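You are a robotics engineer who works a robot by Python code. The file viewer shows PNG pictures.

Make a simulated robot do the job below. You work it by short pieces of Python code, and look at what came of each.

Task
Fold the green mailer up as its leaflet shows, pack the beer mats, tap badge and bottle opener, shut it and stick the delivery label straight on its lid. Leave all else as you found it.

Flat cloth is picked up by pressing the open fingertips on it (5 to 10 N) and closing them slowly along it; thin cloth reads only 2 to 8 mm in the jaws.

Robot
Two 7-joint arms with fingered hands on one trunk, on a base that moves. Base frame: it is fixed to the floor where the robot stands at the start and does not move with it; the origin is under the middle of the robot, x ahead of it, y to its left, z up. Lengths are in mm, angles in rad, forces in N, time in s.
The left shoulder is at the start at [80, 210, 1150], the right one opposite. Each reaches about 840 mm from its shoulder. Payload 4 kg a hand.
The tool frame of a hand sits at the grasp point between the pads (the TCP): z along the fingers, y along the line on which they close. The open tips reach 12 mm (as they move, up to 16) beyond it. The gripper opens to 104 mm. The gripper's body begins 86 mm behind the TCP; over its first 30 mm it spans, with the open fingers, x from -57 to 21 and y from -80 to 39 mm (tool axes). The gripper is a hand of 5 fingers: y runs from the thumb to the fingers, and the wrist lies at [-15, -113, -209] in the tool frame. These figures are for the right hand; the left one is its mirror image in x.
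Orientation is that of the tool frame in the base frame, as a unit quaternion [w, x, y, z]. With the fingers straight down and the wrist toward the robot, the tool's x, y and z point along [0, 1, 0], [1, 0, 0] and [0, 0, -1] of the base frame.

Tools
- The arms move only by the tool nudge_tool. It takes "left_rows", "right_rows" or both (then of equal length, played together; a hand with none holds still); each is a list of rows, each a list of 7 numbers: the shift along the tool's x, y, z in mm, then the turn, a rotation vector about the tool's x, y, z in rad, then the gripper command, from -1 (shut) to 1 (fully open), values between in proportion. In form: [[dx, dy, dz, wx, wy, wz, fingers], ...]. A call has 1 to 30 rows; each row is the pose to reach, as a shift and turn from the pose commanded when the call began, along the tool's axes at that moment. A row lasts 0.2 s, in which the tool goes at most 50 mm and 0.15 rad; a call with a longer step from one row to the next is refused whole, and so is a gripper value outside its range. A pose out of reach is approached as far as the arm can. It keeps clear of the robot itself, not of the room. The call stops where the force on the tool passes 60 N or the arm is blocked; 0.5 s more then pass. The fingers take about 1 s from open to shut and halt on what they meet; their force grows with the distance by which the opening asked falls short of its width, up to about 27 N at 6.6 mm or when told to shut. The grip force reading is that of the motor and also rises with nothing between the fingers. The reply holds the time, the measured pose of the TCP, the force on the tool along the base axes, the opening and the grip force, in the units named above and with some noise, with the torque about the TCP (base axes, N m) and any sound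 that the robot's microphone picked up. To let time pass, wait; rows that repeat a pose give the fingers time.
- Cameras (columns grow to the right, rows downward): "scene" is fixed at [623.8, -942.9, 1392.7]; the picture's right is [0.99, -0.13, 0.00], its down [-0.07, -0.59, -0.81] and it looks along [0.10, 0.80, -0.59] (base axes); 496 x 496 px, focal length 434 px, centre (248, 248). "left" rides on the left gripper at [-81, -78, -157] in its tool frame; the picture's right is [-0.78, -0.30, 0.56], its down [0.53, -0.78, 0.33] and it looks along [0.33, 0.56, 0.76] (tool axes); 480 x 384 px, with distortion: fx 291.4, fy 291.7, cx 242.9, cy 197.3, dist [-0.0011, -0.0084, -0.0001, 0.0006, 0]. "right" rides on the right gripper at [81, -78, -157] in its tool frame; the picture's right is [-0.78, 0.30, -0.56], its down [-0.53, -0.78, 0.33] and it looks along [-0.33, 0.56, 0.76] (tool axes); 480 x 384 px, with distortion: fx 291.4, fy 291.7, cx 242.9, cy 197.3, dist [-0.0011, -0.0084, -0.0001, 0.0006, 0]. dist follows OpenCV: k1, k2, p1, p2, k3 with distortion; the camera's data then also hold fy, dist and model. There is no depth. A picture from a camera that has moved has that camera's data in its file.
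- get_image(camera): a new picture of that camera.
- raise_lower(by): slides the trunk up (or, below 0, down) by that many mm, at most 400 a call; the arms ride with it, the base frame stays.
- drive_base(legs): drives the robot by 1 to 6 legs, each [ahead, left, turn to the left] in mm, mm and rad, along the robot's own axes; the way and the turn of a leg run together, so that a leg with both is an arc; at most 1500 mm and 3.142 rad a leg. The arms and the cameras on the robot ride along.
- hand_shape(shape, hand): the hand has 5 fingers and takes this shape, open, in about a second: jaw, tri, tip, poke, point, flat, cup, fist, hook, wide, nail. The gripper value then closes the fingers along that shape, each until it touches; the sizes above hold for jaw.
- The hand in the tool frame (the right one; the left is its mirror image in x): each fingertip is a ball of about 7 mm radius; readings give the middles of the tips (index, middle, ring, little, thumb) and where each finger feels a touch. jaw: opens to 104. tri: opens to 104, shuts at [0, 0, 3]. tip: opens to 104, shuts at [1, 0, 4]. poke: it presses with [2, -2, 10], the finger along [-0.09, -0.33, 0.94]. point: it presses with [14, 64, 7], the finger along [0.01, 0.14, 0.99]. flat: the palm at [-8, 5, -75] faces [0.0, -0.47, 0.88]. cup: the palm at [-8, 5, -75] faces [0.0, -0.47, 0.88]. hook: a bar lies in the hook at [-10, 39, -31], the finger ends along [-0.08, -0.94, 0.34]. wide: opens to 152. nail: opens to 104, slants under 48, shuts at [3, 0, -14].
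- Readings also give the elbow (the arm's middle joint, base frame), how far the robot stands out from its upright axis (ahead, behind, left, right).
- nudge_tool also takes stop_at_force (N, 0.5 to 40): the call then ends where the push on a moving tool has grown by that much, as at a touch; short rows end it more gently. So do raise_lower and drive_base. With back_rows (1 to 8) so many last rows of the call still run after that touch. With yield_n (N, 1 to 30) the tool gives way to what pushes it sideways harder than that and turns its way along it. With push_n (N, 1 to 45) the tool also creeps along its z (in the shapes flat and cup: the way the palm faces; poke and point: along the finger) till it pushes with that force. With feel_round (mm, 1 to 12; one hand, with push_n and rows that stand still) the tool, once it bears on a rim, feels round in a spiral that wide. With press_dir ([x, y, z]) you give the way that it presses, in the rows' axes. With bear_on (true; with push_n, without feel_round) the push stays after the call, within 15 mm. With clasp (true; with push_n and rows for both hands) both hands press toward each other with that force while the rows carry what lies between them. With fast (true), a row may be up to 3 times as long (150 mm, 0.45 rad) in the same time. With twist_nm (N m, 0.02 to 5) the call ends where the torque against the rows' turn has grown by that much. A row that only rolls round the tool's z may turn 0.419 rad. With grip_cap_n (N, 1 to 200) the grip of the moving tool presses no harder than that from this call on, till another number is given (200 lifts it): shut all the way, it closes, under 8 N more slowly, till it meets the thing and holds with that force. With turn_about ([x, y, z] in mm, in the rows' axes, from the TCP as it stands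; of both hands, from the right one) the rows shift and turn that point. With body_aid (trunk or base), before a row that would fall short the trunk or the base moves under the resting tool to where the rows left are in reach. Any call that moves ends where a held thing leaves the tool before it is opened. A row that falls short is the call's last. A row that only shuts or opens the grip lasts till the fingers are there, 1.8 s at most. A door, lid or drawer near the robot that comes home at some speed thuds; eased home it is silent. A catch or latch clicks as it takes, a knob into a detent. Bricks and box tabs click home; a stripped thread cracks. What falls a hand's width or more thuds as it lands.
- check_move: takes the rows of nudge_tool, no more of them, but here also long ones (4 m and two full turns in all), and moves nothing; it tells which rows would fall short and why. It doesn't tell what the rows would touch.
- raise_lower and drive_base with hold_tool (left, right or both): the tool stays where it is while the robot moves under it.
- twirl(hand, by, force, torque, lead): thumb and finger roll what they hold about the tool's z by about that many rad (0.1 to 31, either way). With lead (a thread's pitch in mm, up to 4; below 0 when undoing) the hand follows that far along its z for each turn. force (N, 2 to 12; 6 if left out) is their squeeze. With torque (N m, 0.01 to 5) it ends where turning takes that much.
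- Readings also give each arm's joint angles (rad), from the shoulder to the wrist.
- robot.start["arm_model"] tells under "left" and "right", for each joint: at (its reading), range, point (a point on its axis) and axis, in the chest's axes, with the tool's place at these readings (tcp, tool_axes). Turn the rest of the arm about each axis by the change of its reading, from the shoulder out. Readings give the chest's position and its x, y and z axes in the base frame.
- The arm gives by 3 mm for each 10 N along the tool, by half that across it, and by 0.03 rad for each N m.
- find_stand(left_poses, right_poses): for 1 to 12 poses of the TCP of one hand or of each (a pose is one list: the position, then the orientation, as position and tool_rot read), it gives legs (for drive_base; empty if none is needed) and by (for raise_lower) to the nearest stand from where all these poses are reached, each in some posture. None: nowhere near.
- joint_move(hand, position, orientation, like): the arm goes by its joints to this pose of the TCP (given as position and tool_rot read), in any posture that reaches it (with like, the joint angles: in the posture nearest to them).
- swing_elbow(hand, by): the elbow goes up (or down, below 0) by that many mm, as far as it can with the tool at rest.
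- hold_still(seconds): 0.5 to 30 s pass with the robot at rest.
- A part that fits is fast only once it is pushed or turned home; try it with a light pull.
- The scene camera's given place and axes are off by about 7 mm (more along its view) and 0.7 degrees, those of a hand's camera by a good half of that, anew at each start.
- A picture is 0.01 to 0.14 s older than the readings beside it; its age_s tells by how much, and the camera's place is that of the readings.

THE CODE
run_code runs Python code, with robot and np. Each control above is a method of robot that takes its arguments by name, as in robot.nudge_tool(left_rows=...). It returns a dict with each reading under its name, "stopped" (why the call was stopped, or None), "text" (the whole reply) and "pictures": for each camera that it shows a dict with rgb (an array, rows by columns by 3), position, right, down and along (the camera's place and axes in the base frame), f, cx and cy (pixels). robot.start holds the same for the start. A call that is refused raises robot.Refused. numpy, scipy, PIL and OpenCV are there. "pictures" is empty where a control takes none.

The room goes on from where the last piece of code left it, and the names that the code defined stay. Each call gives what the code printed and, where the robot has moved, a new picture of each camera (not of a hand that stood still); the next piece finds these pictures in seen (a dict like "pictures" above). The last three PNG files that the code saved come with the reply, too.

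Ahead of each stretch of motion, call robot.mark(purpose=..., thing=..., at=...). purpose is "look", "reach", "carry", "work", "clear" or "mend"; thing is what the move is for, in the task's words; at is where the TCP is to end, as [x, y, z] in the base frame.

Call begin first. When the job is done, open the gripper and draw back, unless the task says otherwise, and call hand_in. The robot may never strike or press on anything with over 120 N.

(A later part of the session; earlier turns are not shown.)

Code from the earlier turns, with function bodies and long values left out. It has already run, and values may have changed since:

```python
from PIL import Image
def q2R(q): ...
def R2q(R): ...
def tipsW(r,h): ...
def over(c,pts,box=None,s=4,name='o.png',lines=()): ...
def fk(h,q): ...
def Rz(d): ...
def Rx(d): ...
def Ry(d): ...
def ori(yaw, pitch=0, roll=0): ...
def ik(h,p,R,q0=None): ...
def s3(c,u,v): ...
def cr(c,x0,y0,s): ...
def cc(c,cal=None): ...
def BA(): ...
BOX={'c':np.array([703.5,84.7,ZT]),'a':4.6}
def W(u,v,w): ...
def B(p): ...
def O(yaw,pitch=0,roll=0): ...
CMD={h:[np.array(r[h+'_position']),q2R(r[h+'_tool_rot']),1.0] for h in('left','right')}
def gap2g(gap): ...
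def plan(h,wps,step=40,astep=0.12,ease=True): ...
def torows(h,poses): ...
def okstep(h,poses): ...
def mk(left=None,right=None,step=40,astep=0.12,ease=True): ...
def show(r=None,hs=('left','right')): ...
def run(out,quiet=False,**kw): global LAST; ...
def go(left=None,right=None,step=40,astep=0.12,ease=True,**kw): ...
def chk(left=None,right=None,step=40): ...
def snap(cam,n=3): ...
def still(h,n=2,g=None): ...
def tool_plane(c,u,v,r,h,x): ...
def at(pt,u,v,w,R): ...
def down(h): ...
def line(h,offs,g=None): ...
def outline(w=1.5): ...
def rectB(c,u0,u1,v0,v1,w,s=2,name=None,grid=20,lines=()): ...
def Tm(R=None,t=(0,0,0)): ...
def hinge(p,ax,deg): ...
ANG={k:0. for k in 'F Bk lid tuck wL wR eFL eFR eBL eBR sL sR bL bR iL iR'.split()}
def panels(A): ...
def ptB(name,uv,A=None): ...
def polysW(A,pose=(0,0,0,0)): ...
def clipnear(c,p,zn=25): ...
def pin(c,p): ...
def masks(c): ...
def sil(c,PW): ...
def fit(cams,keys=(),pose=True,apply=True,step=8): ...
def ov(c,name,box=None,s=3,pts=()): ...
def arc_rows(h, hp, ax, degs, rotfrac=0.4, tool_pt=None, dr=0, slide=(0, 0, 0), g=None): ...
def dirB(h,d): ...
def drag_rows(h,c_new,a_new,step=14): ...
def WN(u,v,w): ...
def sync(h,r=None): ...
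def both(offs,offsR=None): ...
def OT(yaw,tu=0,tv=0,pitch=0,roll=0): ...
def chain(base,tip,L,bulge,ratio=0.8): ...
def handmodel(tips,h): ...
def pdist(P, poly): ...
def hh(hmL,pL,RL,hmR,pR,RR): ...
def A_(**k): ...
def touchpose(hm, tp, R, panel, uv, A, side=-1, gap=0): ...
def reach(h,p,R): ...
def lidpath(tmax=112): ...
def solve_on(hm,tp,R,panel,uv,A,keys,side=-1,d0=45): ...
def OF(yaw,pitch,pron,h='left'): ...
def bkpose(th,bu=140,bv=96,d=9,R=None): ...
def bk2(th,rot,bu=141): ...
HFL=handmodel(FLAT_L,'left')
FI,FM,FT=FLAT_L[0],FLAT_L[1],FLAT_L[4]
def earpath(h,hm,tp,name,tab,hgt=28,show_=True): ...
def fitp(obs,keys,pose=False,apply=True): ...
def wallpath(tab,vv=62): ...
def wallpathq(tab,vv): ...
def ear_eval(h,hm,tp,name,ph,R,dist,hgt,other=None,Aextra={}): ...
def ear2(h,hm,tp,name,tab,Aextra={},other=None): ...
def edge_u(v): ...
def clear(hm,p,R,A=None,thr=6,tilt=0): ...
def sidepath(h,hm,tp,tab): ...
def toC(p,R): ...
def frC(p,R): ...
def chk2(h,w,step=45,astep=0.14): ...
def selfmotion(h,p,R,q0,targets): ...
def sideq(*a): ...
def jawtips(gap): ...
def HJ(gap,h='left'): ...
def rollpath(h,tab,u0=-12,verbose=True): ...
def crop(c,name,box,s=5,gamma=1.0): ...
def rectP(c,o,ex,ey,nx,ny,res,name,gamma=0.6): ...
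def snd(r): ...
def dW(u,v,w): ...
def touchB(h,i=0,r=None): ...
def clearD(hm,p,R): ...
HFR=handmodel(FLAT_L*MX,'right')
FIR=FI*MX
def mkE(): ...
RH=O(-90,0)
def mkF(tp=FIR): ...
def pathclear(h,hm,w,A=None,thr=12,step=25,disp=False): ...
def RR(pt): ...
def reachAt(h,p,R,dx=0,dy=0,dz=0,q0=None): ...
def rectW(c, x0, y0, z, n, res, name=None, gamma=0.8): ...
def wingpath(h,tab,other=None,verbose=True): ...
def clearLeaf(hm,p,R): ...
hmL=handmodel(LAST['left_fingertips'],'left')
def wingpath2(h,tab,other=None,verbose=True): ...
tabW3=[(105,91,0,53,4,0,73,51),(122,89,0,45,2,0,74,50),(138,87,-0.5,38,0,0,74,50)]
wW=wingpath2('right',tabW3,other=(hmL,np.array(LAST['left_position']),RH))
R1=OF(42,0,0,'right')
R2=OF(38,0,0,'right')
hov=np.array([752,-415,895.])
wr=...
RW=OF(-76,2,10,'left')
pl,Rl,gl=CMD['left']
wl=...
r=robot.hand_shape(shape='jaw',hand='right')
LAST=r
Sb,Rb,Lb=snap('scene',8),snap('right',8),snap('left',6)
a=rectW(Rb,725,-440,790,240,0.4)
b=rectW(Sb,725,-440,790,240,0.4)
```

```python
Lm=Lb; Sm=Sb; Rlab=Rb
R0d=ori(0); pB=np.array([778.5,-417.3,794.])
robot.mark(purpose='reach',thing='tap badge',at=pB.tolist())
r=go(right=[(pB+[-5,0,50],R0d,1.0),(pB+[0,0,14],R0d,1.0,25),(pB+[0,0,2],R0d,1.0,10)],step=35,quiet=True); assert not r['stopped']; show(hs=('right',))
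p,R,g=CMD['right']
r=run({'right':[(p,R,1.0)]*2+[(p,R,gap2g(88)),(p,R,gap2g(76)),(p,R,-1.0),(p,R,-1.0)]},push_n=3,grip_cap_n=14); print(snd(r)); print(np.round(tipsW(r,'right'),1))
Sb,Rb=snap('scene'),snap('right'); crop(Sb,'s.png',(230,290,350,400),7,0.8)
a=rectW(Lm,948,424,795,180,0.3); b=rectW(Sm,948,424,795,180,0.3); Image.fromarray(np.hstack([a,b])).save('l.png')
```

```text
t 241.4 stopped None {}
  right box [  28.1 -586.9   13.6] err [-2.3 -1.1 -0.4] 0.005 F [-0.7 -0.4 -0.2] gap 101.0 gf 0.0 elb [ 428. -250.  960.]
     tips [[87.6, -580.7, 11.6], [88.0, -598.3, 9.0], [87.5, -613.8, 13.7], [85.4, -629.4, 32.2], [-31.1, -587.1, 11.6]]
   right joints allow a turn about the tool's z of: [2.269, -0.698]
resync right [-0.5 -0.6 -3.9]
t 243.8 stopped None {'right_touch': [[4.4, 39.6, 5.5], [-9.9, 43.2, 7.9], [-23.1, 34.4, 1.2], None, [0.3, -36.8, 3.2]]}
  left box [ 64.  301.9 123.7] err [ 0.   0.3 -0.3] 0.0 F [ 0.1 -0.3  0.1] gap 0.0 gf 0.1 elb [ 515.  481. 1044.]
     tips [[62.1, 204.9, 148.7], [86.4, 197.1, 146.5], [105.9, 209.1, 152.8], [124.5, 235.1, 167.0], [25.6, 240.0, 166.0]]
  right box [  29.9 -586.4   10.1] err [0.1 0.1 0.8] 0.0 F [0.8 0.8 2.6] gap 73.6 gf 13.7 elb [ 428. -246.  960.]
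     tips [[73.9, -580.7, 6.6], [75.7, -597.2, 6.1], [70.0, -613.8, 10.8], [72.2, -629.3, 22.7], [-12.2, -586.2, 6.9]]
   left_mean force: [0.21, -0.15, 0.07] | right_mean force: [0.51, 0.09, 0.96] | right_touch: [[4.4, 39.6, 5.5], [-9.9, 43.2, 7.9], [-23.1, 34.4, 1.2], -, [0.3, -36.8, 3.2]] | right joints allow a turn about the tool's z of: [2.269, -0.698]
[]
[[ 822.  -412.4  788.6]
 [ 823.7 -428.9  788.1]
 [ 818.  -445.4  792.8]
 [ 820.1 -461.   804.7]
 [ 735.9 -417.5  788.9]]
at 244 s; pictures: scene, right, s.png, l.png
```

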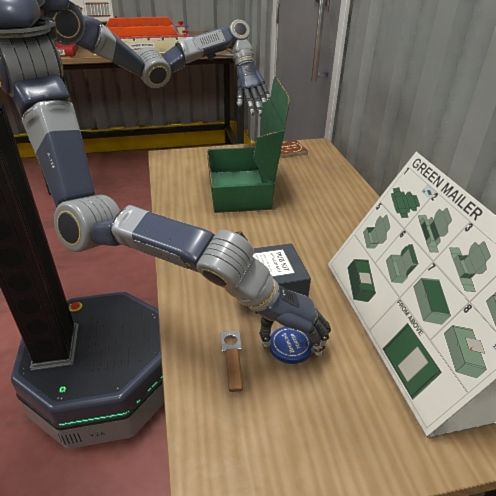

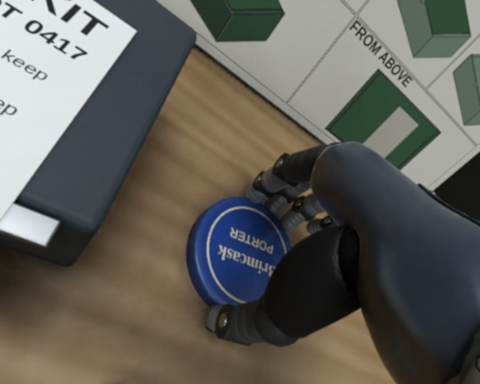

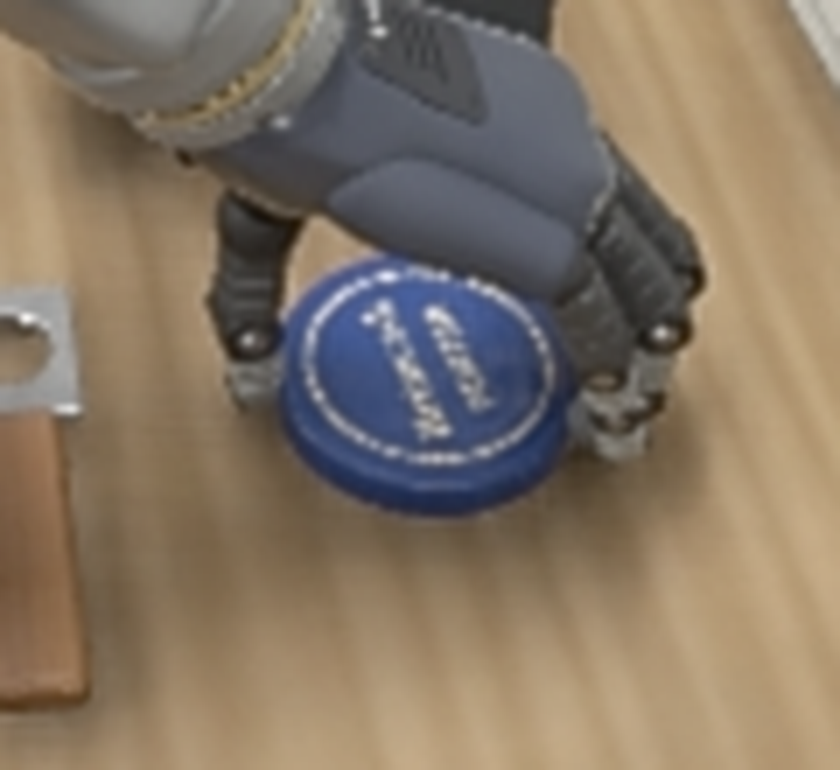

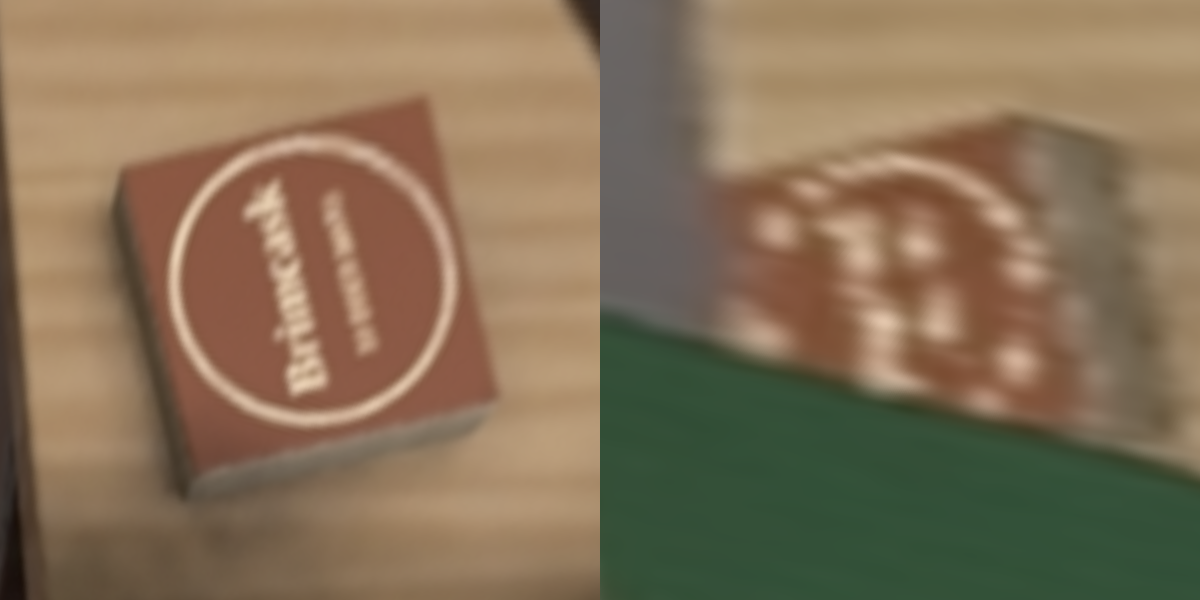

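```python
p,R,g=CMD['right']; Rb0=O(0)
def addBadge(hm):
    n,C,rad=hm; a=np.linspace(0,2*np.pi,16,endpoint=False); X=np.stack([-4+34*np.cos(a),34*np.sin(a),np.full(16,6.)],1)
    return n+['badge']*16,np.vstack([C,X]),np.r_[rad,[6.5]*16]
hmB=addBadge(handmodel(LAST['right_fingertips'],'right'))
w=[(p+[0,0,20],R,-1.0,9),(p+[-12,5,95],R,-1.0,30),(np.array([715,-250,925.]),Rb0,-1.0),(W(-58,-150,118),Rb0,-1.0),(W(-45,-50,112),Rb0,-1.0),(W(4,-38,100),Rb0,-1.0,30),(W(6,-38,50),Rb0,-1.0,30),(W(6,-38,20),Rb0,-1.0,18)]
n_,cl=pathclear('right',hmB,w,thr=16,disp=True); print(n_,cl,chk2('right',w))
assert min(v[1] for k,v in cl.items() if k not in('table','base'))>3
robot.mark(purpose='carry',thing='tap badge',at=np.round(W(6,-38,13.5)).tolist())
r=go(right=w,step=42); print(snd(r))
Sb,Rb=snap('scene'),snap('right'); ov(Rb,'r.png',s=2)
```

```text
33 {'table': ('badge', 0.1, 0), 'disp': ('badge', 42, 7), 'wR': ('littleP', 13.1, 29), 'lid': ('middleM', 11.2, 30), 'Bk': ('middleM', 8.5, 32), 'base': ('badge', 6.9, 32)} (27, 'every row is in reach')
t 250.2 stopped None {'right_touch': [[5.2, 39.2, 4.6], [-10.5, 39.3, 5.3], [-23.9, 35.1, 0.7], None, [0.5, -36.5, 4.4]]}
  left box [ 65.1 303.1 123.6] err [ 1.2  1.5 -0.4] 0.0 F [-0.9 -0.6 -0.2] gap 0.0 gf 0.0 elb [ 515.  481. 1044.]
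     tips [[63.3, 206.1, 148.6], [87.6, 198.3, 146.4], [107.1, 210.3, 152.7], [125.7, 236.3, 166.9], [26.8, 241.2, 165.9]]
  right box [  1.8 -39.   19.9] err [-4.2 -0.9 -0.1] 0.006 F [ 0.4 -0.8 -0.3] gap 72.8 gf 14.1 elb [ 460. -114.  922.]
     tips [[45.0, -33.2, 16.1], [47.1, -50.5, 15.2], [42.1, -66.0, 20.3], [44.5, -81.6, 32.2], [-40.3, -39.1, 16.9]]
   right_touch: [[5.2, 39.2, 4.6], [-10.5, 39.3, 5.3], [-23.9, 35.1, 0.7], -, [0.5, -36.5, 4.4]] | right joints allow a turn about the tool's z of: [2.269, -2.967]
[]
at 250 s; pictures: scene, right, r.png
```

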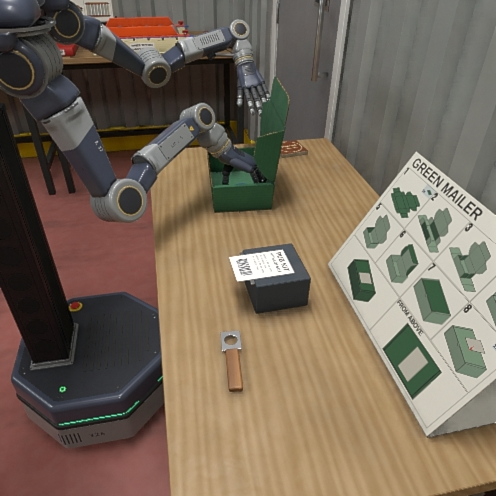

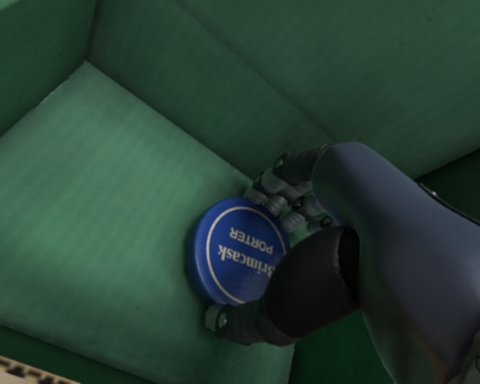

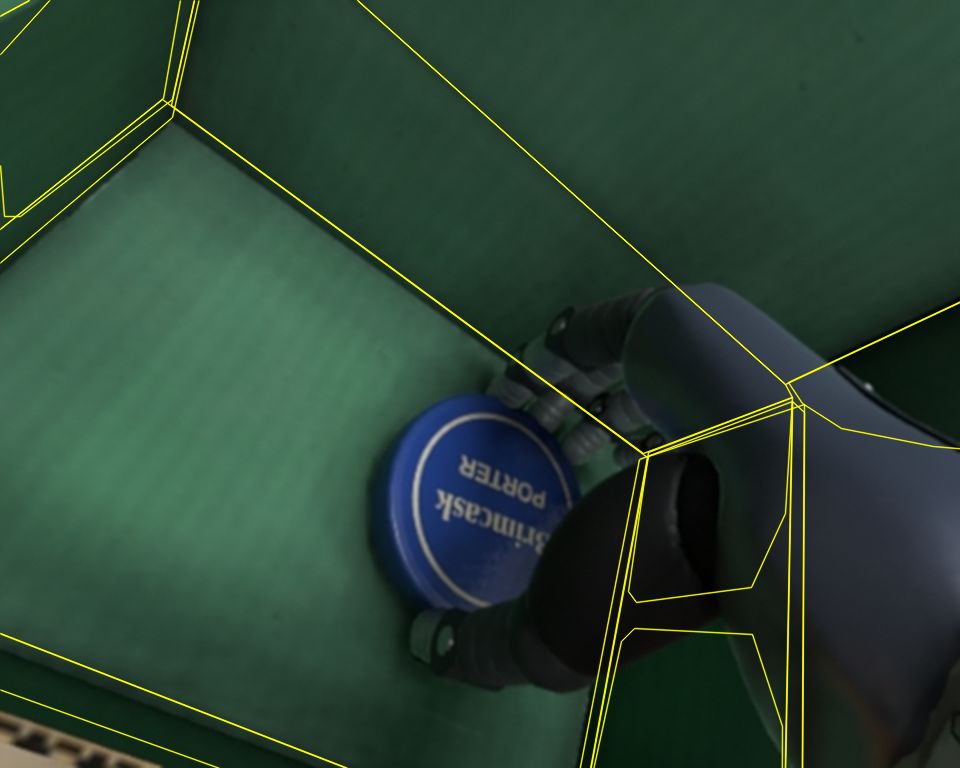

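```python
sync('right'); p,R,g=CMD['right']
r=run({'right':[(p+[0,0,-3],R,-1.0)]+[(p+[0,0,-5.5],R,-1.0)]*6},push_n=23,bear_on=True,quiet=True); print(snd(r)); assert not r['stopped']; show(hs=('right',))
Sb,Rb,Lb=snap('scene'),snap('right'),snap('left'); fit([Sb,Lb],['Bk','lid'],step=3)
hmR=handmodel(LAST['right_fingertips'],'right'); oth=(hmR,np.array(LAST['right_position']),q2R(LAST['right_tool_rot']))
tabWL=[(4,ANG['Bk'],ANG['lid'],76,2,10,62,50),(9,92,0,75,3,8,65,50),(24,94,3,73,5,4,68,50),(42,94,3.5,72,5,3,70,52),(62,93,2,68,6,1,71,52),(85,92,0,61,5,0,72,52),(105,91,-1,53,4,0,73,51),(122,89,-3,45,2,0,74,50),(139,86,-5,38,0,0,74,50)]
wWL=wingpath2('left',tabWL,other=oth); R=wWL[0][1]
preL=[(at(FI,96,205,143,R),R,1.0,25),(at(FI,113,186,138,R),R,1.0,22)]
print(pathclear('left',HFL,preL+wWL[:1],thr=15),chk2('left',preL+wWL))
```

```text
[]
t 251.8 stopped None {'right_touch': [[5.0, 38.9, 5.6], [-9.7, 42.1, 8.6], None, None, [2.4, -42.6, 7.6]]}
  right box [  4.7 -38.3  12.1] err [-0.3 -0.3  6.6] 0.0 F [-1.8 -1.5 22.1] gap 70.7 gf 13.8 elb [ 458. -111.  922.]
     tips [[47.9, -32.6, 8.4], [48.9, -50.3, 8.6], [44.6, -66.2, 12.0], [47.2, -81.0, 24.2], [-38.4, -38.2, 8.9]]
   left_mean force: [-0.21, 0.04, -0.17] | right_mean force: [-1.86, -1.38, 21.81] | right_still pressing with: 23 | right_touch: [[5.0, 38.9, 5.6], [-9.7, 42.1, 8.6], -, -, [2.4, -42.6, 7.6]] | right joints allow a turn about the tool's z of: [2.094, -2.793]
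fit 16473 -> 16410 pose [-0.7  0.7  0. ] {'Bk': np.float64(87.1), 'lid': np.float64(-4.3)}
4 15.0 [100. 159. 135.] {'wL': ('indexM', -0.4, '-')} (0, np.float64(0.48)) ('thumb', 'cam', 176)
9 11.0 [ 75. 159. 140.] {'wL': ('indexM', -0.7, '-')} (0, np.float64(0.45)) ('thumb', 'cam', 159)
24 9.0 [ 51. 157. 141.] {'wL': ('index', -0.3, '-')} (0, np.float64(0.44)) ('thumb', 'cam', 141)
42 9.0 [ 35. 153. 141.] {'wL': ('index', -0.3, '-')} (0, np.float64(0.44)) ('thumb', 'cam', 128)
62 9.0 [ 25. 140. 142.] {'wL': ('index', -0.3, '-')} (0, np.float64(0.46)) ('thumb', 'cam', 109)
85 9.0 [ 21. 121. 145.] {'wL': ('index', -0.3, '-')} (0, np.float64(0.45)) ('thumb', 'cam', 83)
105 10.0 [ 24. 104. 148.] {'wL': ('middle', -0.7, '-')} (0, np.float64(0.47)) ('thumb', 'cam', 63)
122 14.0 [ 34.  93. 152.] {'lid': ('ring', 14.0, '+'), 'wL': ('middle', -0.6, '-')} (0, np.float64(0.47)) ('thumb', 'cam', 54)
139 18.0 [ 48.  82. 155.] {'lid': ('ring', 10.5, '+'), 'wL': ('middle', -0.7, '-')} (0, np.float64(0.51)) ('thumb', 'cam', 54)
(5, {'wL': ('indexM', 0.1, 4)}) (11, 'every row is in reach')
at 252 s; pictures: scene, right
```

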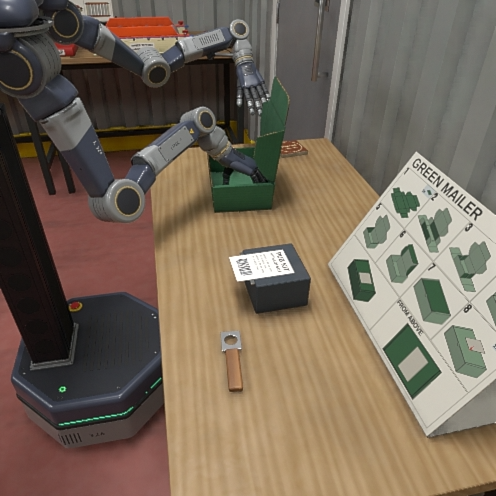

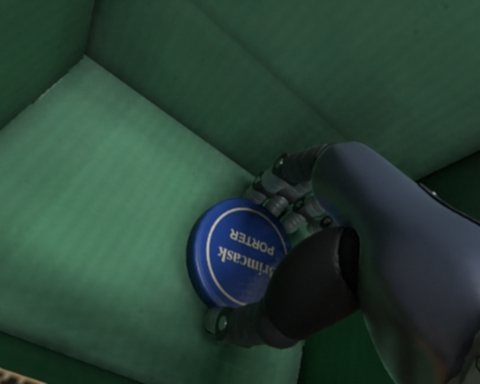

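```python
sync('left')
robot.mark(purpose='work',thing='green mailer: left lid wing',at=np.round(wWL[-1][0]).tolist())
r=go(left=preL+wWL[:6],step=13,astep=0.1); print(snd(r),touchB('left'),touchB('left',1))
ANG.update(Bk=92,lid=0,wL=84)
Sb,Rb,Lb=snap('scene'),snap('right'),snap('left')
fit([Sb,Lb],['Bk','lid','wL'],step=6,pose=False); ov(Lb,'l.png',s=2); ov(Sb,'s.png',box=(180,50,340,230),s=4)
```

```text
t 255.7 stopped None {'left_touch': [[-17.6, 104.3, -25.0], None, None, None, None], 'right_touch': [[5.2, 37.8, 3.4], [-10.4, 42.9, 9.1], None, None, [0.7, -42.6, 6.6]]}
  left box [-12.8 207.6 111. ] err [ 0.9 -0.7 -2.9] 0.006 F [ 0.4  2.2 -0.3] gap 0.0 gf 0.0 elb [434. 429. 944.]
     tips [[21.7, 117.7, 143.9], [47.9, 121.4, 140.5], [62.2, 140.2, 143.5], [71.0, 172.7, 153.0], [-22.8, 142.1, 162.8]]
  right box [  5.3 -38.7  12.1] err [-0.4 -0.1  6.6] 0.003 F [-2.9 -2.3 21.1] gap 70.1 gf 14.0 elb [ 458. -112.  923.]
     tips [[48.6, -33.1, 8.5], [49.6, -50.8, 8.8], [45.2, -66.7, 12.1], [47.8, -81.5, 24.4], [-37.7, -38.7, 8.8]]
   left_touch: [[-17.6, 104.3, -25.0], -, -, -, -] | right_still pressing with: 23 | right_touch: [[5.2, 37.8, 3.4], [-10.4, 42.9, 9.1], -, -, [0.7, -42.6, 6.6]] | left joints allow a turn about the tool's z of: [2.269, -2.443]
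[] [ 21.6 110.3 145.2] None
fit 17284 -> 17246 pose [0 0 0] {'Bk': np.float64(92.6), 'lid': np.float64(-0.7), 'wL': np.float64(87.3)}
at 256 s; pictures: scene, left, l.png, s.png
```

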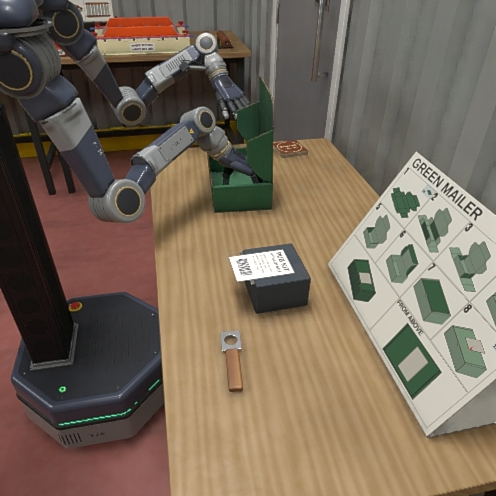

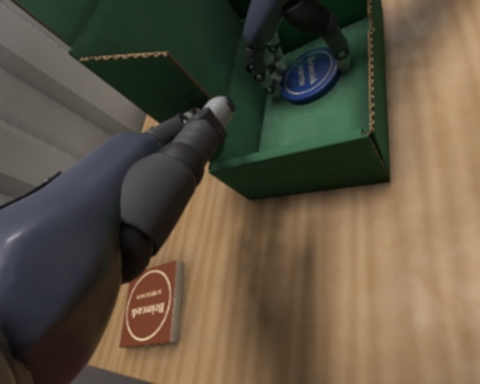

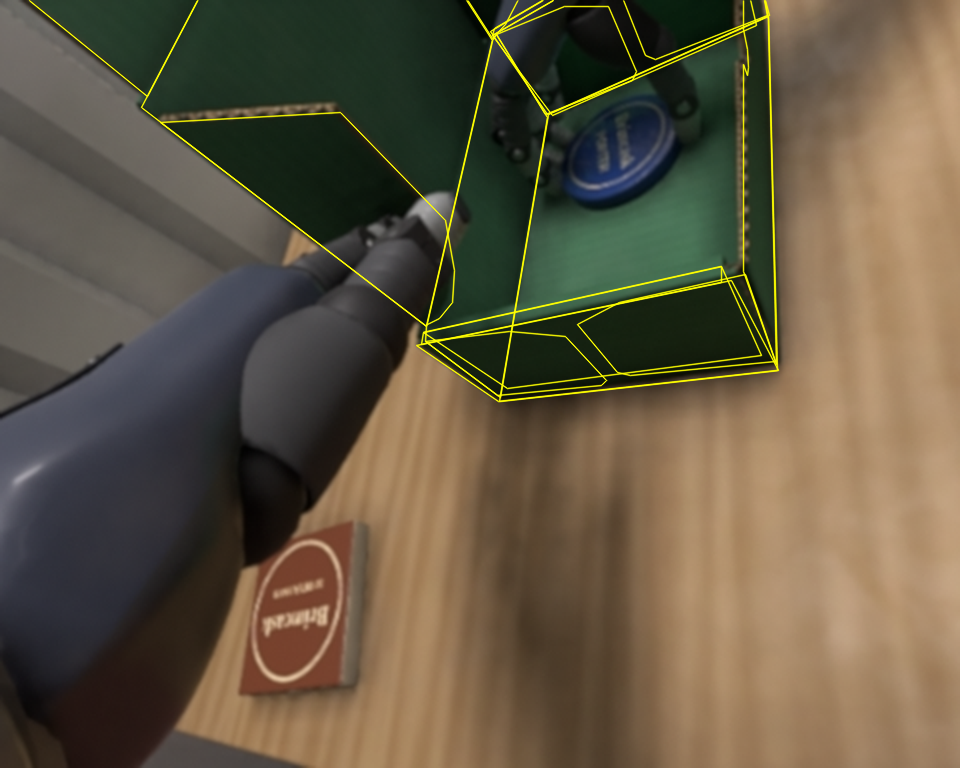

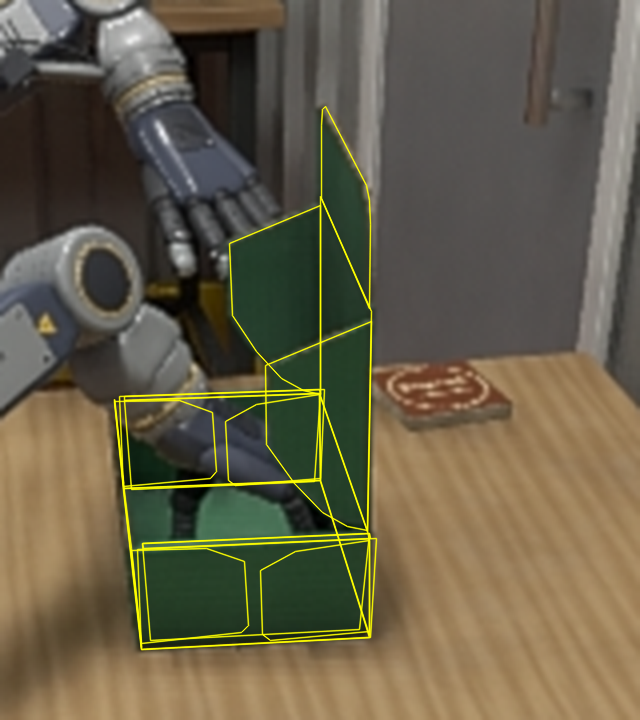

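```python
Lm2=Lb
wWL=wingpath2('left',tabWL,verbose=False)
r=go(left=wWL[6:],step=11,astep=0.1); print(snd(r),touchB('left'),touchB('left',1))
ANG.update(Bk=87,lid=-5,wL=133)
Sb,Rb,Lb=snap('scene'),snap('right'),snap('left')
fit([Sb,Lb],['Bk','lid'],step=4,pose=False); ov(Lb,'l.png',s=2); ov(Sb,'s.png',box=(180,50,340,230),s=4)
a=rectW(Lm2,948,424,795,180,0.3); b=rectW(Lm,948,424,795,180,0.3); Image.fromarray(np.hstack([a,b])).save('m.png')
```

```text
t 257.6 stopped None {'left_touch': [None, [8.1, 112.4, -16.0], None, None, None], 'right_touch': [[5.3, 38.5, 5.3], [-10.2, 41.9, 7.9], None, None, [0.6, -43.4, 7.1]]}
  left box [-20.6 150.7 129.9] err [-1.   0.8 -2.3] 0.01 F [ 0.2  4.2 -0.1] gap 96.0 gf 0.0 elb [418. 397. 926.]
     tips [[51.0, 81.1, 160.6], [69.1, 97.1, 146.7], [77.0, 116.7, 153.4], [71.6, 149.3, 163.9], [-0.2, 83.7, 176.6]]
  right box [  5.6 -38.7  12.1] err [-0.1 -0.1  6.6] 0.002 F [-2.2 -1.8 21. ] gap 70.0 gf 14.2 elb [ 458. -112.  923.]
     tips [[47.3, -32.0, 7.6], [49.9, -50.8, 8.7], [45.5, -66.7, 12.1], [48.1, -81.5, 24.4], [-37.4, -38.7, 8.9]]
   left_touch: [-, [8.1, 112.4, -16.0], -, -, -] | right_still pressing with: 23 | right_touch: [[5.3, 38.5, 5.3], [-10.2, 41.9, 7.9], -, -, [0.6, -43.4, 7.1]] | left joints allow a turn about the tool's z of: [2.793, -4.014]
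[] None [ 73.6  88.7 145.5]
fit 18668 -> 17231 pose [0 0 0] {'Bk': np.float64(88.1), 'lid': np.float64(-10.4)}
at 258 s; pictures: scene, left, l.png, s.png, m.png
```

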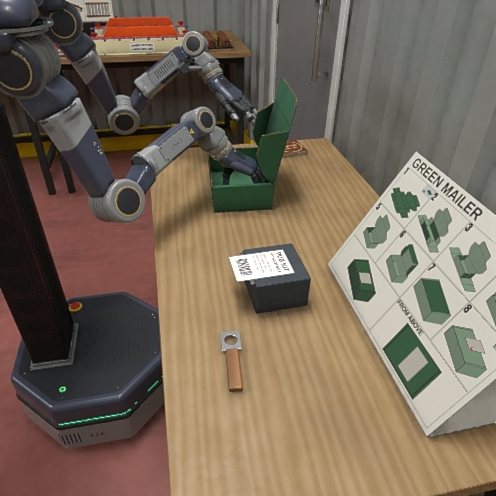

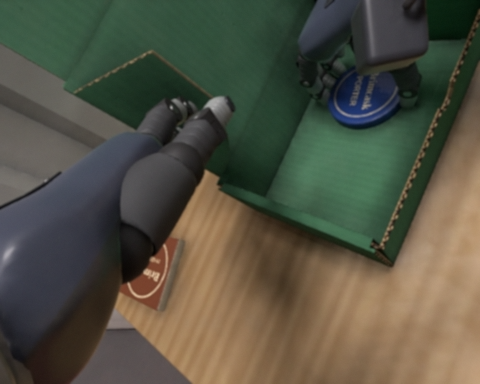

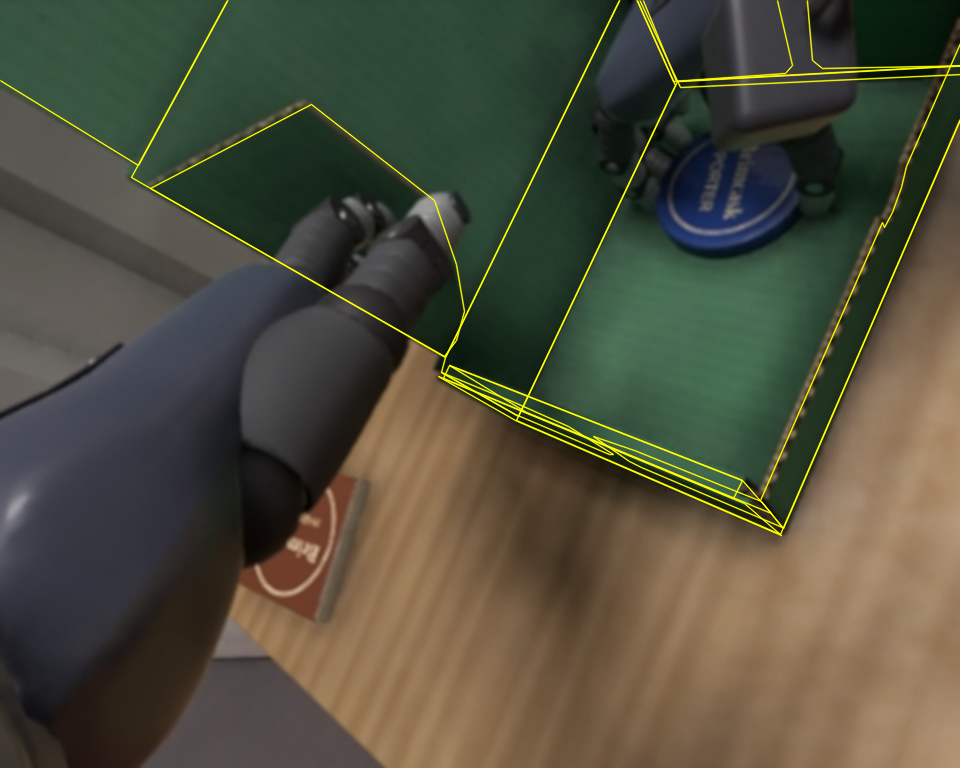

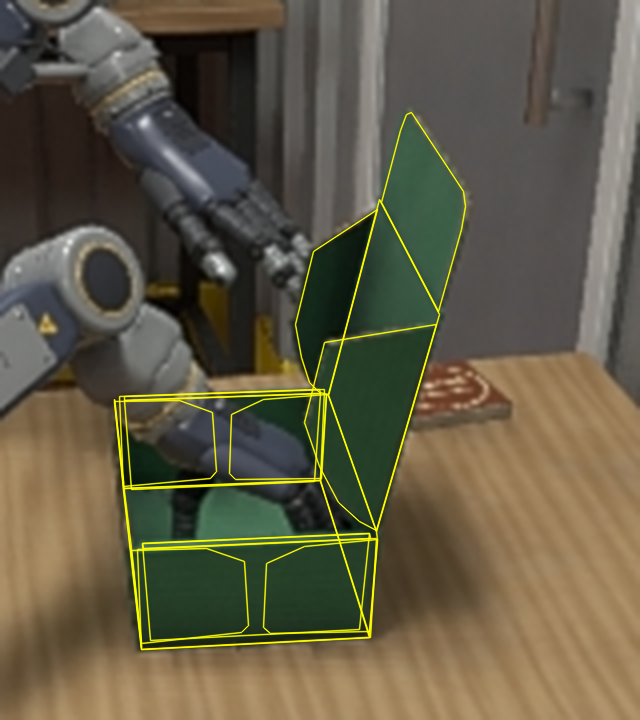

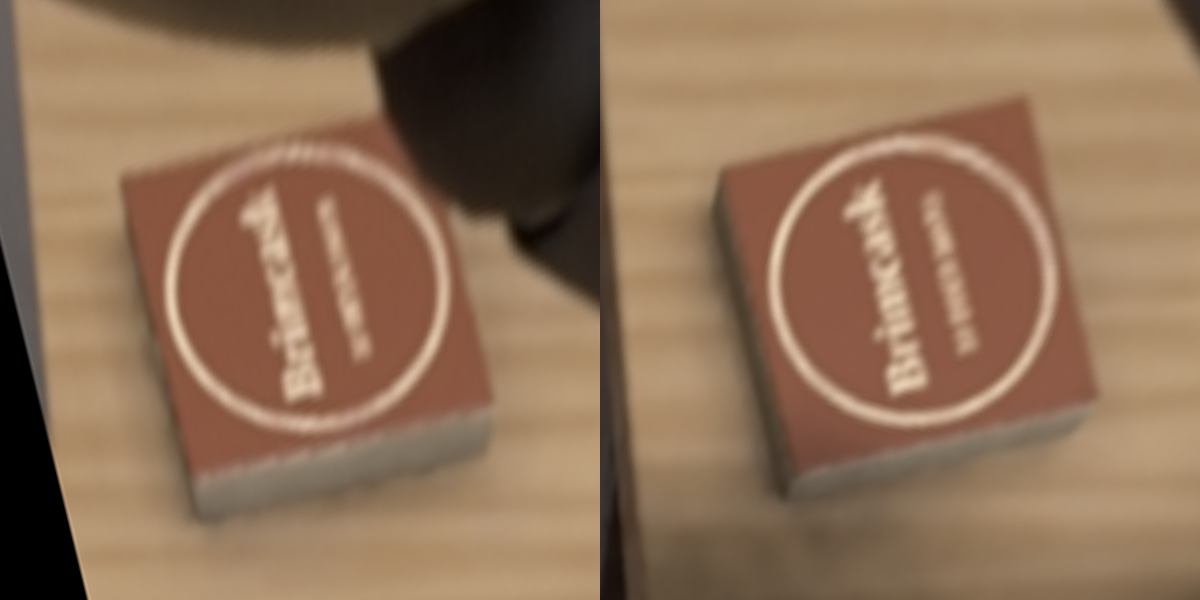

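```python
MAT=np.array([956,420,791.5]); RM=ori(13.6); pM=MAT-RM@[5,0,0]; pM[2]=793
sync('left'); sync('right'); R1=OF(-42,0,0); R2=OF(-36,0,0)
hovL=pM+[-12,14,85]
wl=[(at(FI,30,113,160,R1),R1,1.0,16),(at(FI,12,152,170,R2),R2,1.0,26),(np.array([790,440,925.]),ori(-10),1.0),(hovL,RM,1.0)]
Arest=A_(wL=90,wR=91,Bk=88,lid=-7)
print(pathclear('left',HFL,wl,A_(wL=134),thr=25),chk2('left',wl+[(pM,RM,1.0)]))
for z in (85,40,0): print(clear(HJ(104),pM+[0,0,z],RM,Arest,thr=40))
OPN=np.array([671.5,-450,793.]); hovR=np.array([668,-440,880.])
p,R,g=CMD['right']
wr=[(p+[0,0,7],R,gap2g(86),4),(p+[0,0,14],R,gap2g(90),10),(W(2,-38,95),R,gap2g(88)),(W(-50,-55,118),R,gap2g(70)),(W(-70,-160,125),R,gap2g(60)),(np.array([660,-280,925.]),ori(0),gap2g(55)),(hovR,ori(0),gap2g(50))]
print(pathclear('right',HJ(88,'right'),wr,Arest,thr=16,disp=True),chk2('right',wr))
```

```text
(17, {'lid': ('ring', 15.9, 0), 'wL': ('middle', 2.9, 0)}) (16, 'every row is in reach')
{'tuck': ('cam', 35.5, '-')}
{'lid': ('cam', 36.2, '-'), 'tuck': ('cam', 39.6, '-'), 'wL': ('cam', 36.4, '-')}
{'table': ('middle', 1.5)}
(34, {'base': ('middle', -6.2, 0), 'F': ('thumbM', 11.6, 0), 'Bk': ('middleM', 4.9, 0), 'table': ('middle', -3.6, 0), 'disp': ('index', 49, 29), 'lid': ('middleM', 8.1, 6), 'wR': ('littleM', 10.2, 9)}) (23, 'every row is in reach')
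at 258 s; pictures: scene
```

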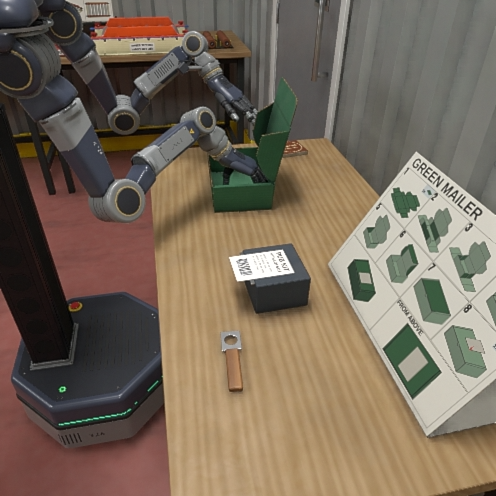

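```python
robot.mark(purpose='clear',thing='tap badge / left lid wing',at=np.round(W(2,-38,95)).tolist())
ol=mk(left=wl[:2],step=30)['left']; n=len(ol); print(n)
orr=[(p+[0,0,5],R,-1.0),(p+[0,0,9],R,gap2g(78)),(p+[0,0,10],R,gap2g(88)),(p+[0,0,14],R,gap2g(90))]
orr+=[(p+[0,0,14+ (k+1)*12],R,gap2g(90)) for k in range(n-4)]
r=run({'left':ol,'right':orr},grip_cap_n=200,quiet=True); print(snd(r)); assert not r['stopped']; sync('right')
robot.mark(purpose='reach',thing='beer mats (left), bottle opener (right)',at=np.round(hovL).tolist())
r=go(left=wl[2:],right=wr[2:],step=42,astep=0.13,quiet=True); print(snd(r)); assert not r['stopped']
r=robot.hand_shape(shape='jaw',hand='left'); LAST=r; CMD['left'][2]=1.0; sync('left'); sync('right'); show()
Sb,Rb,Lb=snap('scene',8),snap('right',8),snap('left',8)
a=rectW(Lb,956,420,791.5,160,0.3); b=rectW(Rb,672,-450,791,160,0.3); Image.fromarray(np.hstack([a,b])).save('m.png')
ANG.update(Arest); fit([Sb],['Bk','lid'],step=4,pose=False); ov(Sb,'s.png',box=(180,50,340,230),s=4)
```

```text
5
[]
[]
t 264.8 stopped None {}
  left box [198.3 257.1  94.7] err [0. 0. 0.] 0.0 F [-0.8 -0.7  0.2] gap 99.1 gf 0.0 elb [ 538.  402. 1020.]
     tips [[259.3, 265.8, 92.6], [255.9, 281.4, 91.7], [256.1, 300.1, 96.6], [247.4, 315.2, 117.1], [149.7, 235.6, 90.7]]
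  right box [ -76.8 -609.7   97.3] err [0. 0. 0.] 0.0 F [ 0.2  0.2 -0.3] gap 49.9 gf 0.1 elb [ 393. -245.  951.]
     tips [[-44.4, -603.5, 93.0], [-44.9, -620.3, 93.4], [-43.2, -637.4, 96.8], [-41.5, -652.1, 108.8], [-109.3, -610.6, 94.2]]
fit 16255 -> 16048 pose [0 0 0] {'Bk': np.float64(86.7), 'lid': np.float64(-3.5)}
at 265 s; pictures: scene, right, left, m.png, s.png
```

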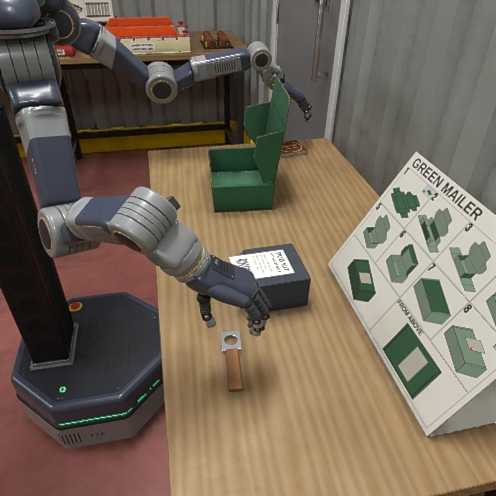

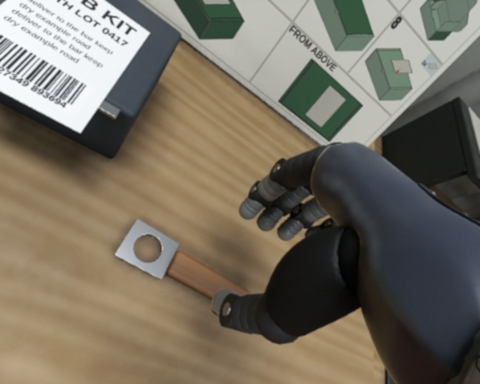

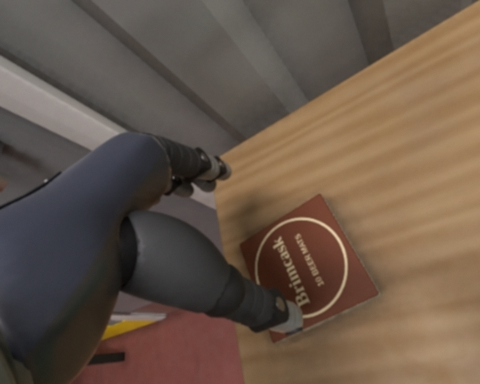

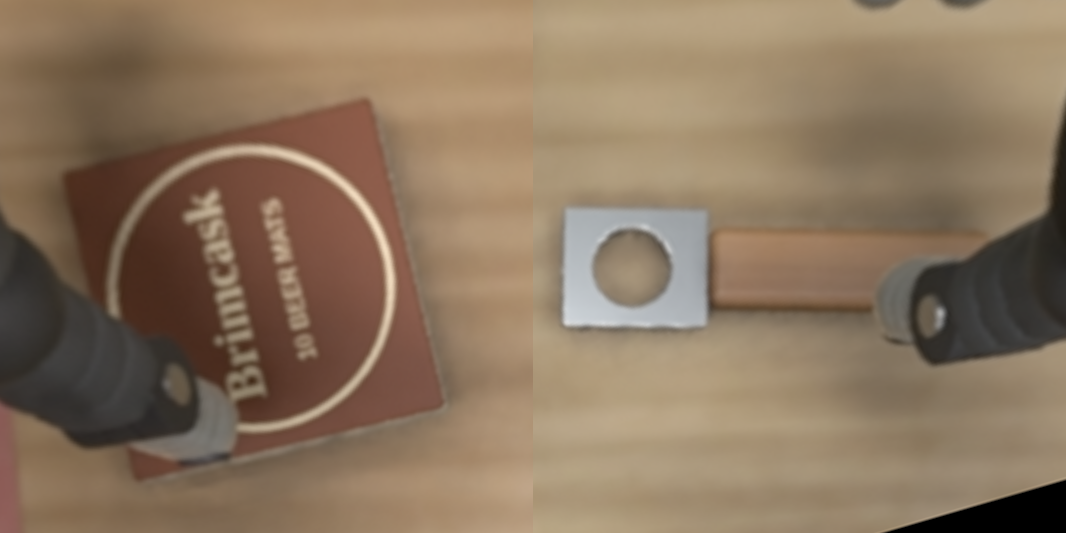

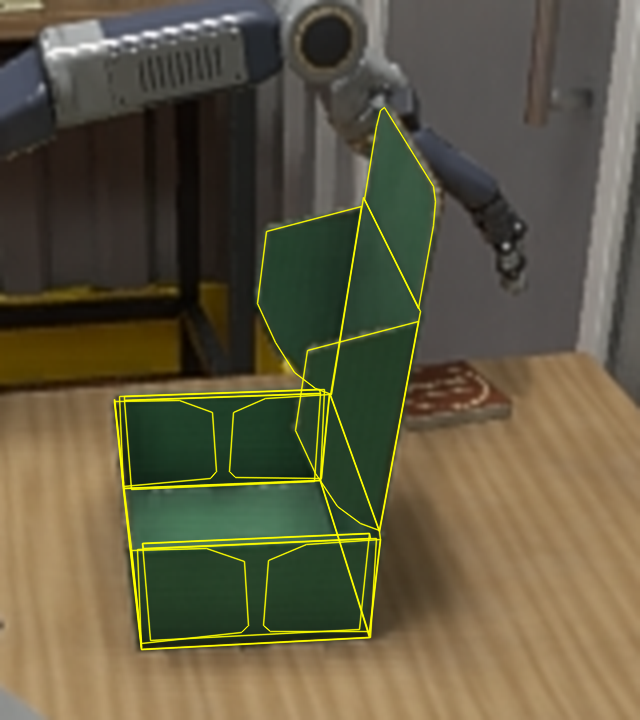

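```python
MAT=np.array([949.2,422.5,795]); RM=ori(13.9); pM=MAT-RM@[8,0,0]; pM[2]=796
pO=np.array([671.4,-438,795.]); RO=ori(0.3)
robot.mark(purpose='reach',thing='beer mats (left), bottle opener (right)',at=np.round(pM).tolist())
r=go(left=[(pM+[0,0,40],RM,1.0),(pM+[0,0,14],RM,1.0,16)],right=[(pO+[0,0,40],RO,gap2g(48)),(pO+[0,0,14],RO,gap2g(46),16)],step=28,quiet=True); assert not r['stopped']
sync('left'); sync('right'); print(np.round(np.array(r['left_position'])-pM,1),np.round(np.array(r['right_position'])-pO,1)); print(np.round((tipsW(r,'left')-MAT)@Rz(13.9),1))
r=run({'left':[(pM+[0,0,z],RM,1.0) for z in (9,3,-1)],'right':[(pO+[0,0,z],RO,gap2g(46)) for z in (9,3,-1)]},stop_at_force=5); print(np.round((tipsW(r,'left')-MAT)@Rz(13.9),1))
Lb=snap('left'); crop(Lb,'l.png',(140,100,420,384),3,0.8)
```

```text
[ 1.7 -1.2 15.7] [-2.2  0.2 14.3]
[[ 57.6 -15.6  12.7]
 [ 61.4   0.8  13. ]
 [ 61.5  17.8  16.8]
 [ 58.   32.2  35.9]
 [-58.2  -8.8  15.2]]
t 268.1 stopped None {}
  left box [199.7 246.6  12.1] err [-1.2  0.5 -0.9] 0.003 F [0.3 0.7 0.3] gap 97.7 gf 0.1 elb [ 534.  388. 1013.]
     tips [[255.7, 254.9, 8.1], [255.2, 271.7, 8.3], [251.0, 288.3, 12.0], [244.0, 301.4, 31.1], [141.9, 232.4, 10.6]]
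  right box [ -75.  -606.3   12.4] err [1.  1.2 0.4] 0.003 F [-0.8 -0.6 -0.7] gap 46.4 gf 0.2 elb [ 381. -222.  930.]
     tips [[-44.9, -599.2, 9.0], [-44.9, -617.5, 8.1], [-43.9, -633.4, 12.2], [-41.7, -648.7, 25.0], [-105.0, -606.5, 9.4]]
   left joints allow a turn about the tool's z of: [0.698, -0.698] | right joints allow a turn about the tool's z of: [3.142, -1.396]
[[ 55.2 -12.8  -4.9]
 [ 58.9   3.6  -4.7]
 [ 58.8  20.7  -1. ]
 [ 55.2  35.1  18.1]
 [-60.6  -7.   -2.4]]
at 268 s; pictures: scene, right, left, l.png
```

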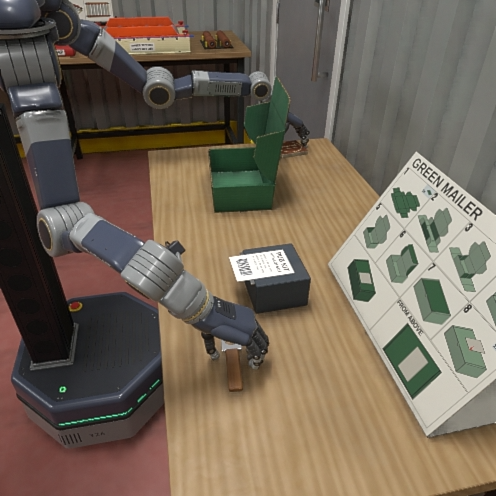

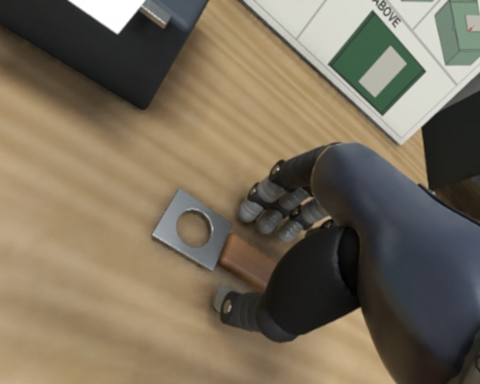

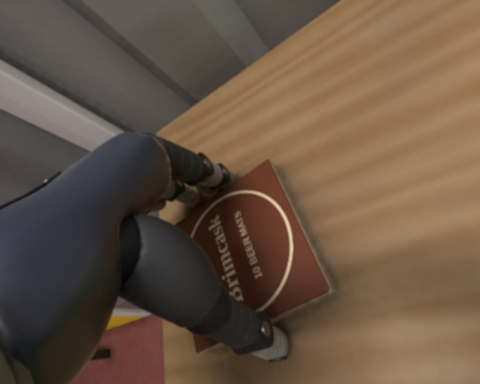

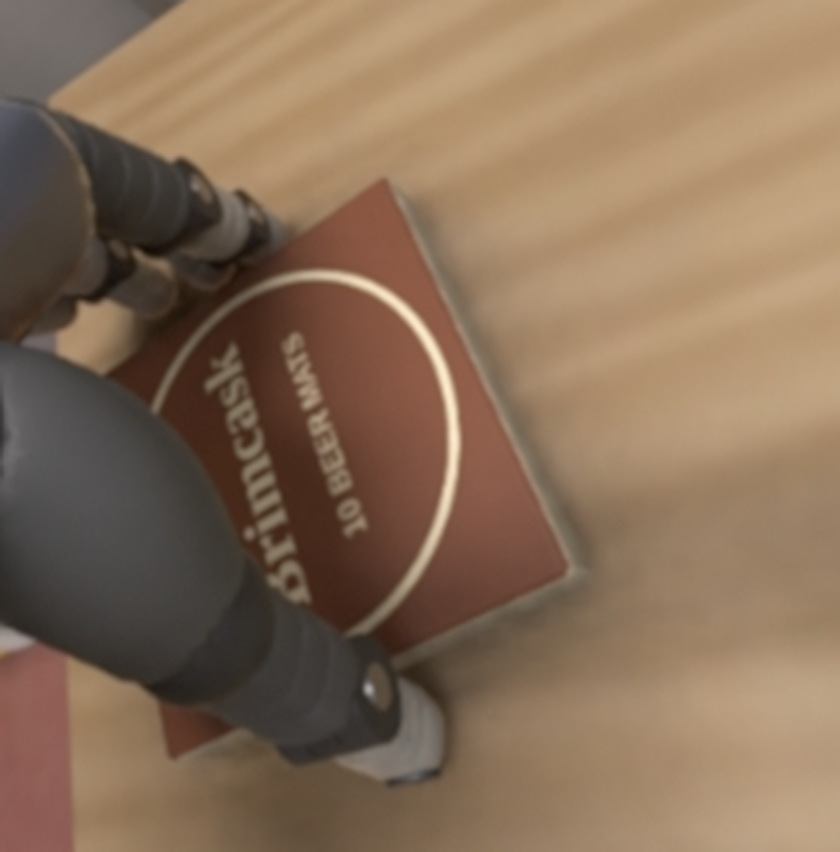

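```python
pl,Rl,_=CMD['left']; pr,Rr,_=CMD['right']; pl=pl+[1,0,-2]; pr=pr+[-0.5,0,-2]
r=run({'left':[(pl,Rl,gap2g(98)),(pl,Rl,gap2g(88)),(pl,Rl,-1.0),(pl,Rl,-1.0)],'right':[(pr,Rr,gap2g(32)),(pr,Rr,gap2g(18)),(pr,Rr,-1.0),(pr,Rr,-1.0)]},grip_cap_n=16); assert not r['stopped']
zM=r['left_position'][2]-780; zO=r['right_position'][2]-780; print(zM,zO)
robot.mark(purpose='carry',thing='beer mats (left), bottle opener (right)',at=np.round(W(2,41.5,15)).tolist())
r=run({'left':[(pl+[0,0,z],Rl,-1.0) for z in (5,14,28)],'right':[(pr+[0,0,z],Rr,-1.0) for z in (5,14,28)]})
Sb,Rb,Lb=snap('scene'),snap('right'),snap('left'); crop(Sb,'s.png',(190,300,310,410),7,0.8)
a=rectW(Lb,949,422,r['left_position'][2]-zM+15,160,0.3); b=rectW(Rb,672,-450,r['right_position'][2]-zO+11,160,0.3); Image.fromarray(np.hstack([a,b])).save('m.png'); print(r['left_position'],r['right_position'])
```

```text
t 272.0 stopped None {'left_touch': [[-5.9, 46.9, -1.5], [11.2, 46.9, 3.2], [28.0, 47.1, 0.0], None, [-0.4, -46.8, -2.4]], 'right_touch': [[6.7, 12.6, 4.3], [-10.8, 11.9, 4.3], [-27.1, 11.0, 0.2], None, [1.7, -12.4, 1.4]]}
  left box [199.8 246.9  10.1] err [-2.1  0.8 -0.9] 0.002 F [ 0.4  0.4 -0.3] gap 93.0 gf 15.9 elb [ 534.  388. 1013.]
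     tips [[251.3, 254.0, 6.5], [248.3, 271.0, 6.0], [243.4, 286.1, 10.4], [238.0, 300.0, 25.5], [147.7, 232.7, 6.4]]
  right box [ -75.  -605.7   10.2] err [1.5 1.8 0.2] 0.004 F [-0.2 -0.4  0.3] gap 21.1 gf 13.4 elb [ 376. -219.  933.]
     tips [[-57.4, -600.1, 6.5], [-57.8, -615.9, 5.6], [-58.5, -633.0, 10.5], [-60.3, -647.4, 22.6], [-92.1, -605.0, 7.3]]
   left_mean force: [-0.16, -0.1, 0.08] | left_touch: [[-5.9, 46.9, -1.5], [11.2, 46.9, 3.2], [28.0, 47.1, 0.0], -, [-0.4, -46.8, -2.4]] | right_mean force: [0.08, 0.42, 0.24] | right_touch: [[6.7, 12.6, 4.3], [-10.8, 11.9, 4.3], [-27.1, 11.0, 0.2], -, [1.7, -12.4, 1.4]] | left joints allow a turn about the tool's z of: [0.698, -0.698] | right joints allow a turn about the tool's z of: [3.142, -1.396]
12.100000000000023 12.200000000000045
t 273.1 stopped None {'left_touch': [[-6.2, 47.0, -1.3], [10.7, 46.6, 3.9], [27.6, 46.7, 0.5], None, [-0.2, -46.6, -1.8]], 'right_touch': [[5.4, 13.6, 4.8], [-10.5, 12.3, 3.6], [-27.4, 11.0, -0.6], None, [1.5, -10.5, 3.0]]}
  left box [199.9 247.1  37.8] err [-2.   1.  -1.2] 0.003 F [ 0.9  0.1 -0.7] gap 92.2 gf 16.0 elb [ 536.  391. 1013.]
     tips [[251.4, 254.3, 34.2], [247.5, 270.6, 33.7], [243.4, 286.3, 38.1], [238.0, 300.3, 53.2], [148.5, 235.3, 35.1]]
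  right box [ -75.8 -605.5   38.7] err [0.7 2.  0.7] 0.005 F [ 0.  -0.1 -0.7] gap 20.0 gf 15.9 elb [ 382. -223.  932.]
     tips [[-59.5, -599.9, 34.7], [-58.5, -615.7, 34.2], [-59.3, -632.8, 39.0], [-61.1, -647.2, 51.2], [-91.9, -604.1, 36.1]]
   left_touch: [[-6.2, 47.0, -1.3], [10.7, 46.6, 3.9], [27.6, 46.7, 0.5], -, [-0.2, -46.6, -1.8]] | right_touch: [[5.4, 13.6, 4.8], [-10.5, 12.3, 3.6], [-27.4, 11.0, -0.6], -, [1.5, -10.5, 3.0]] | left joints allow a turn about the tool's z of: [0.698, -0.698] | right joints allow a turn about the tool's z of: [3.316, -1.396]
[950.1, 415.7, 819.8] [671.6, -436.0, 820.7]
at 273 s; pictures: scene, right, left, s.png, m.png
```

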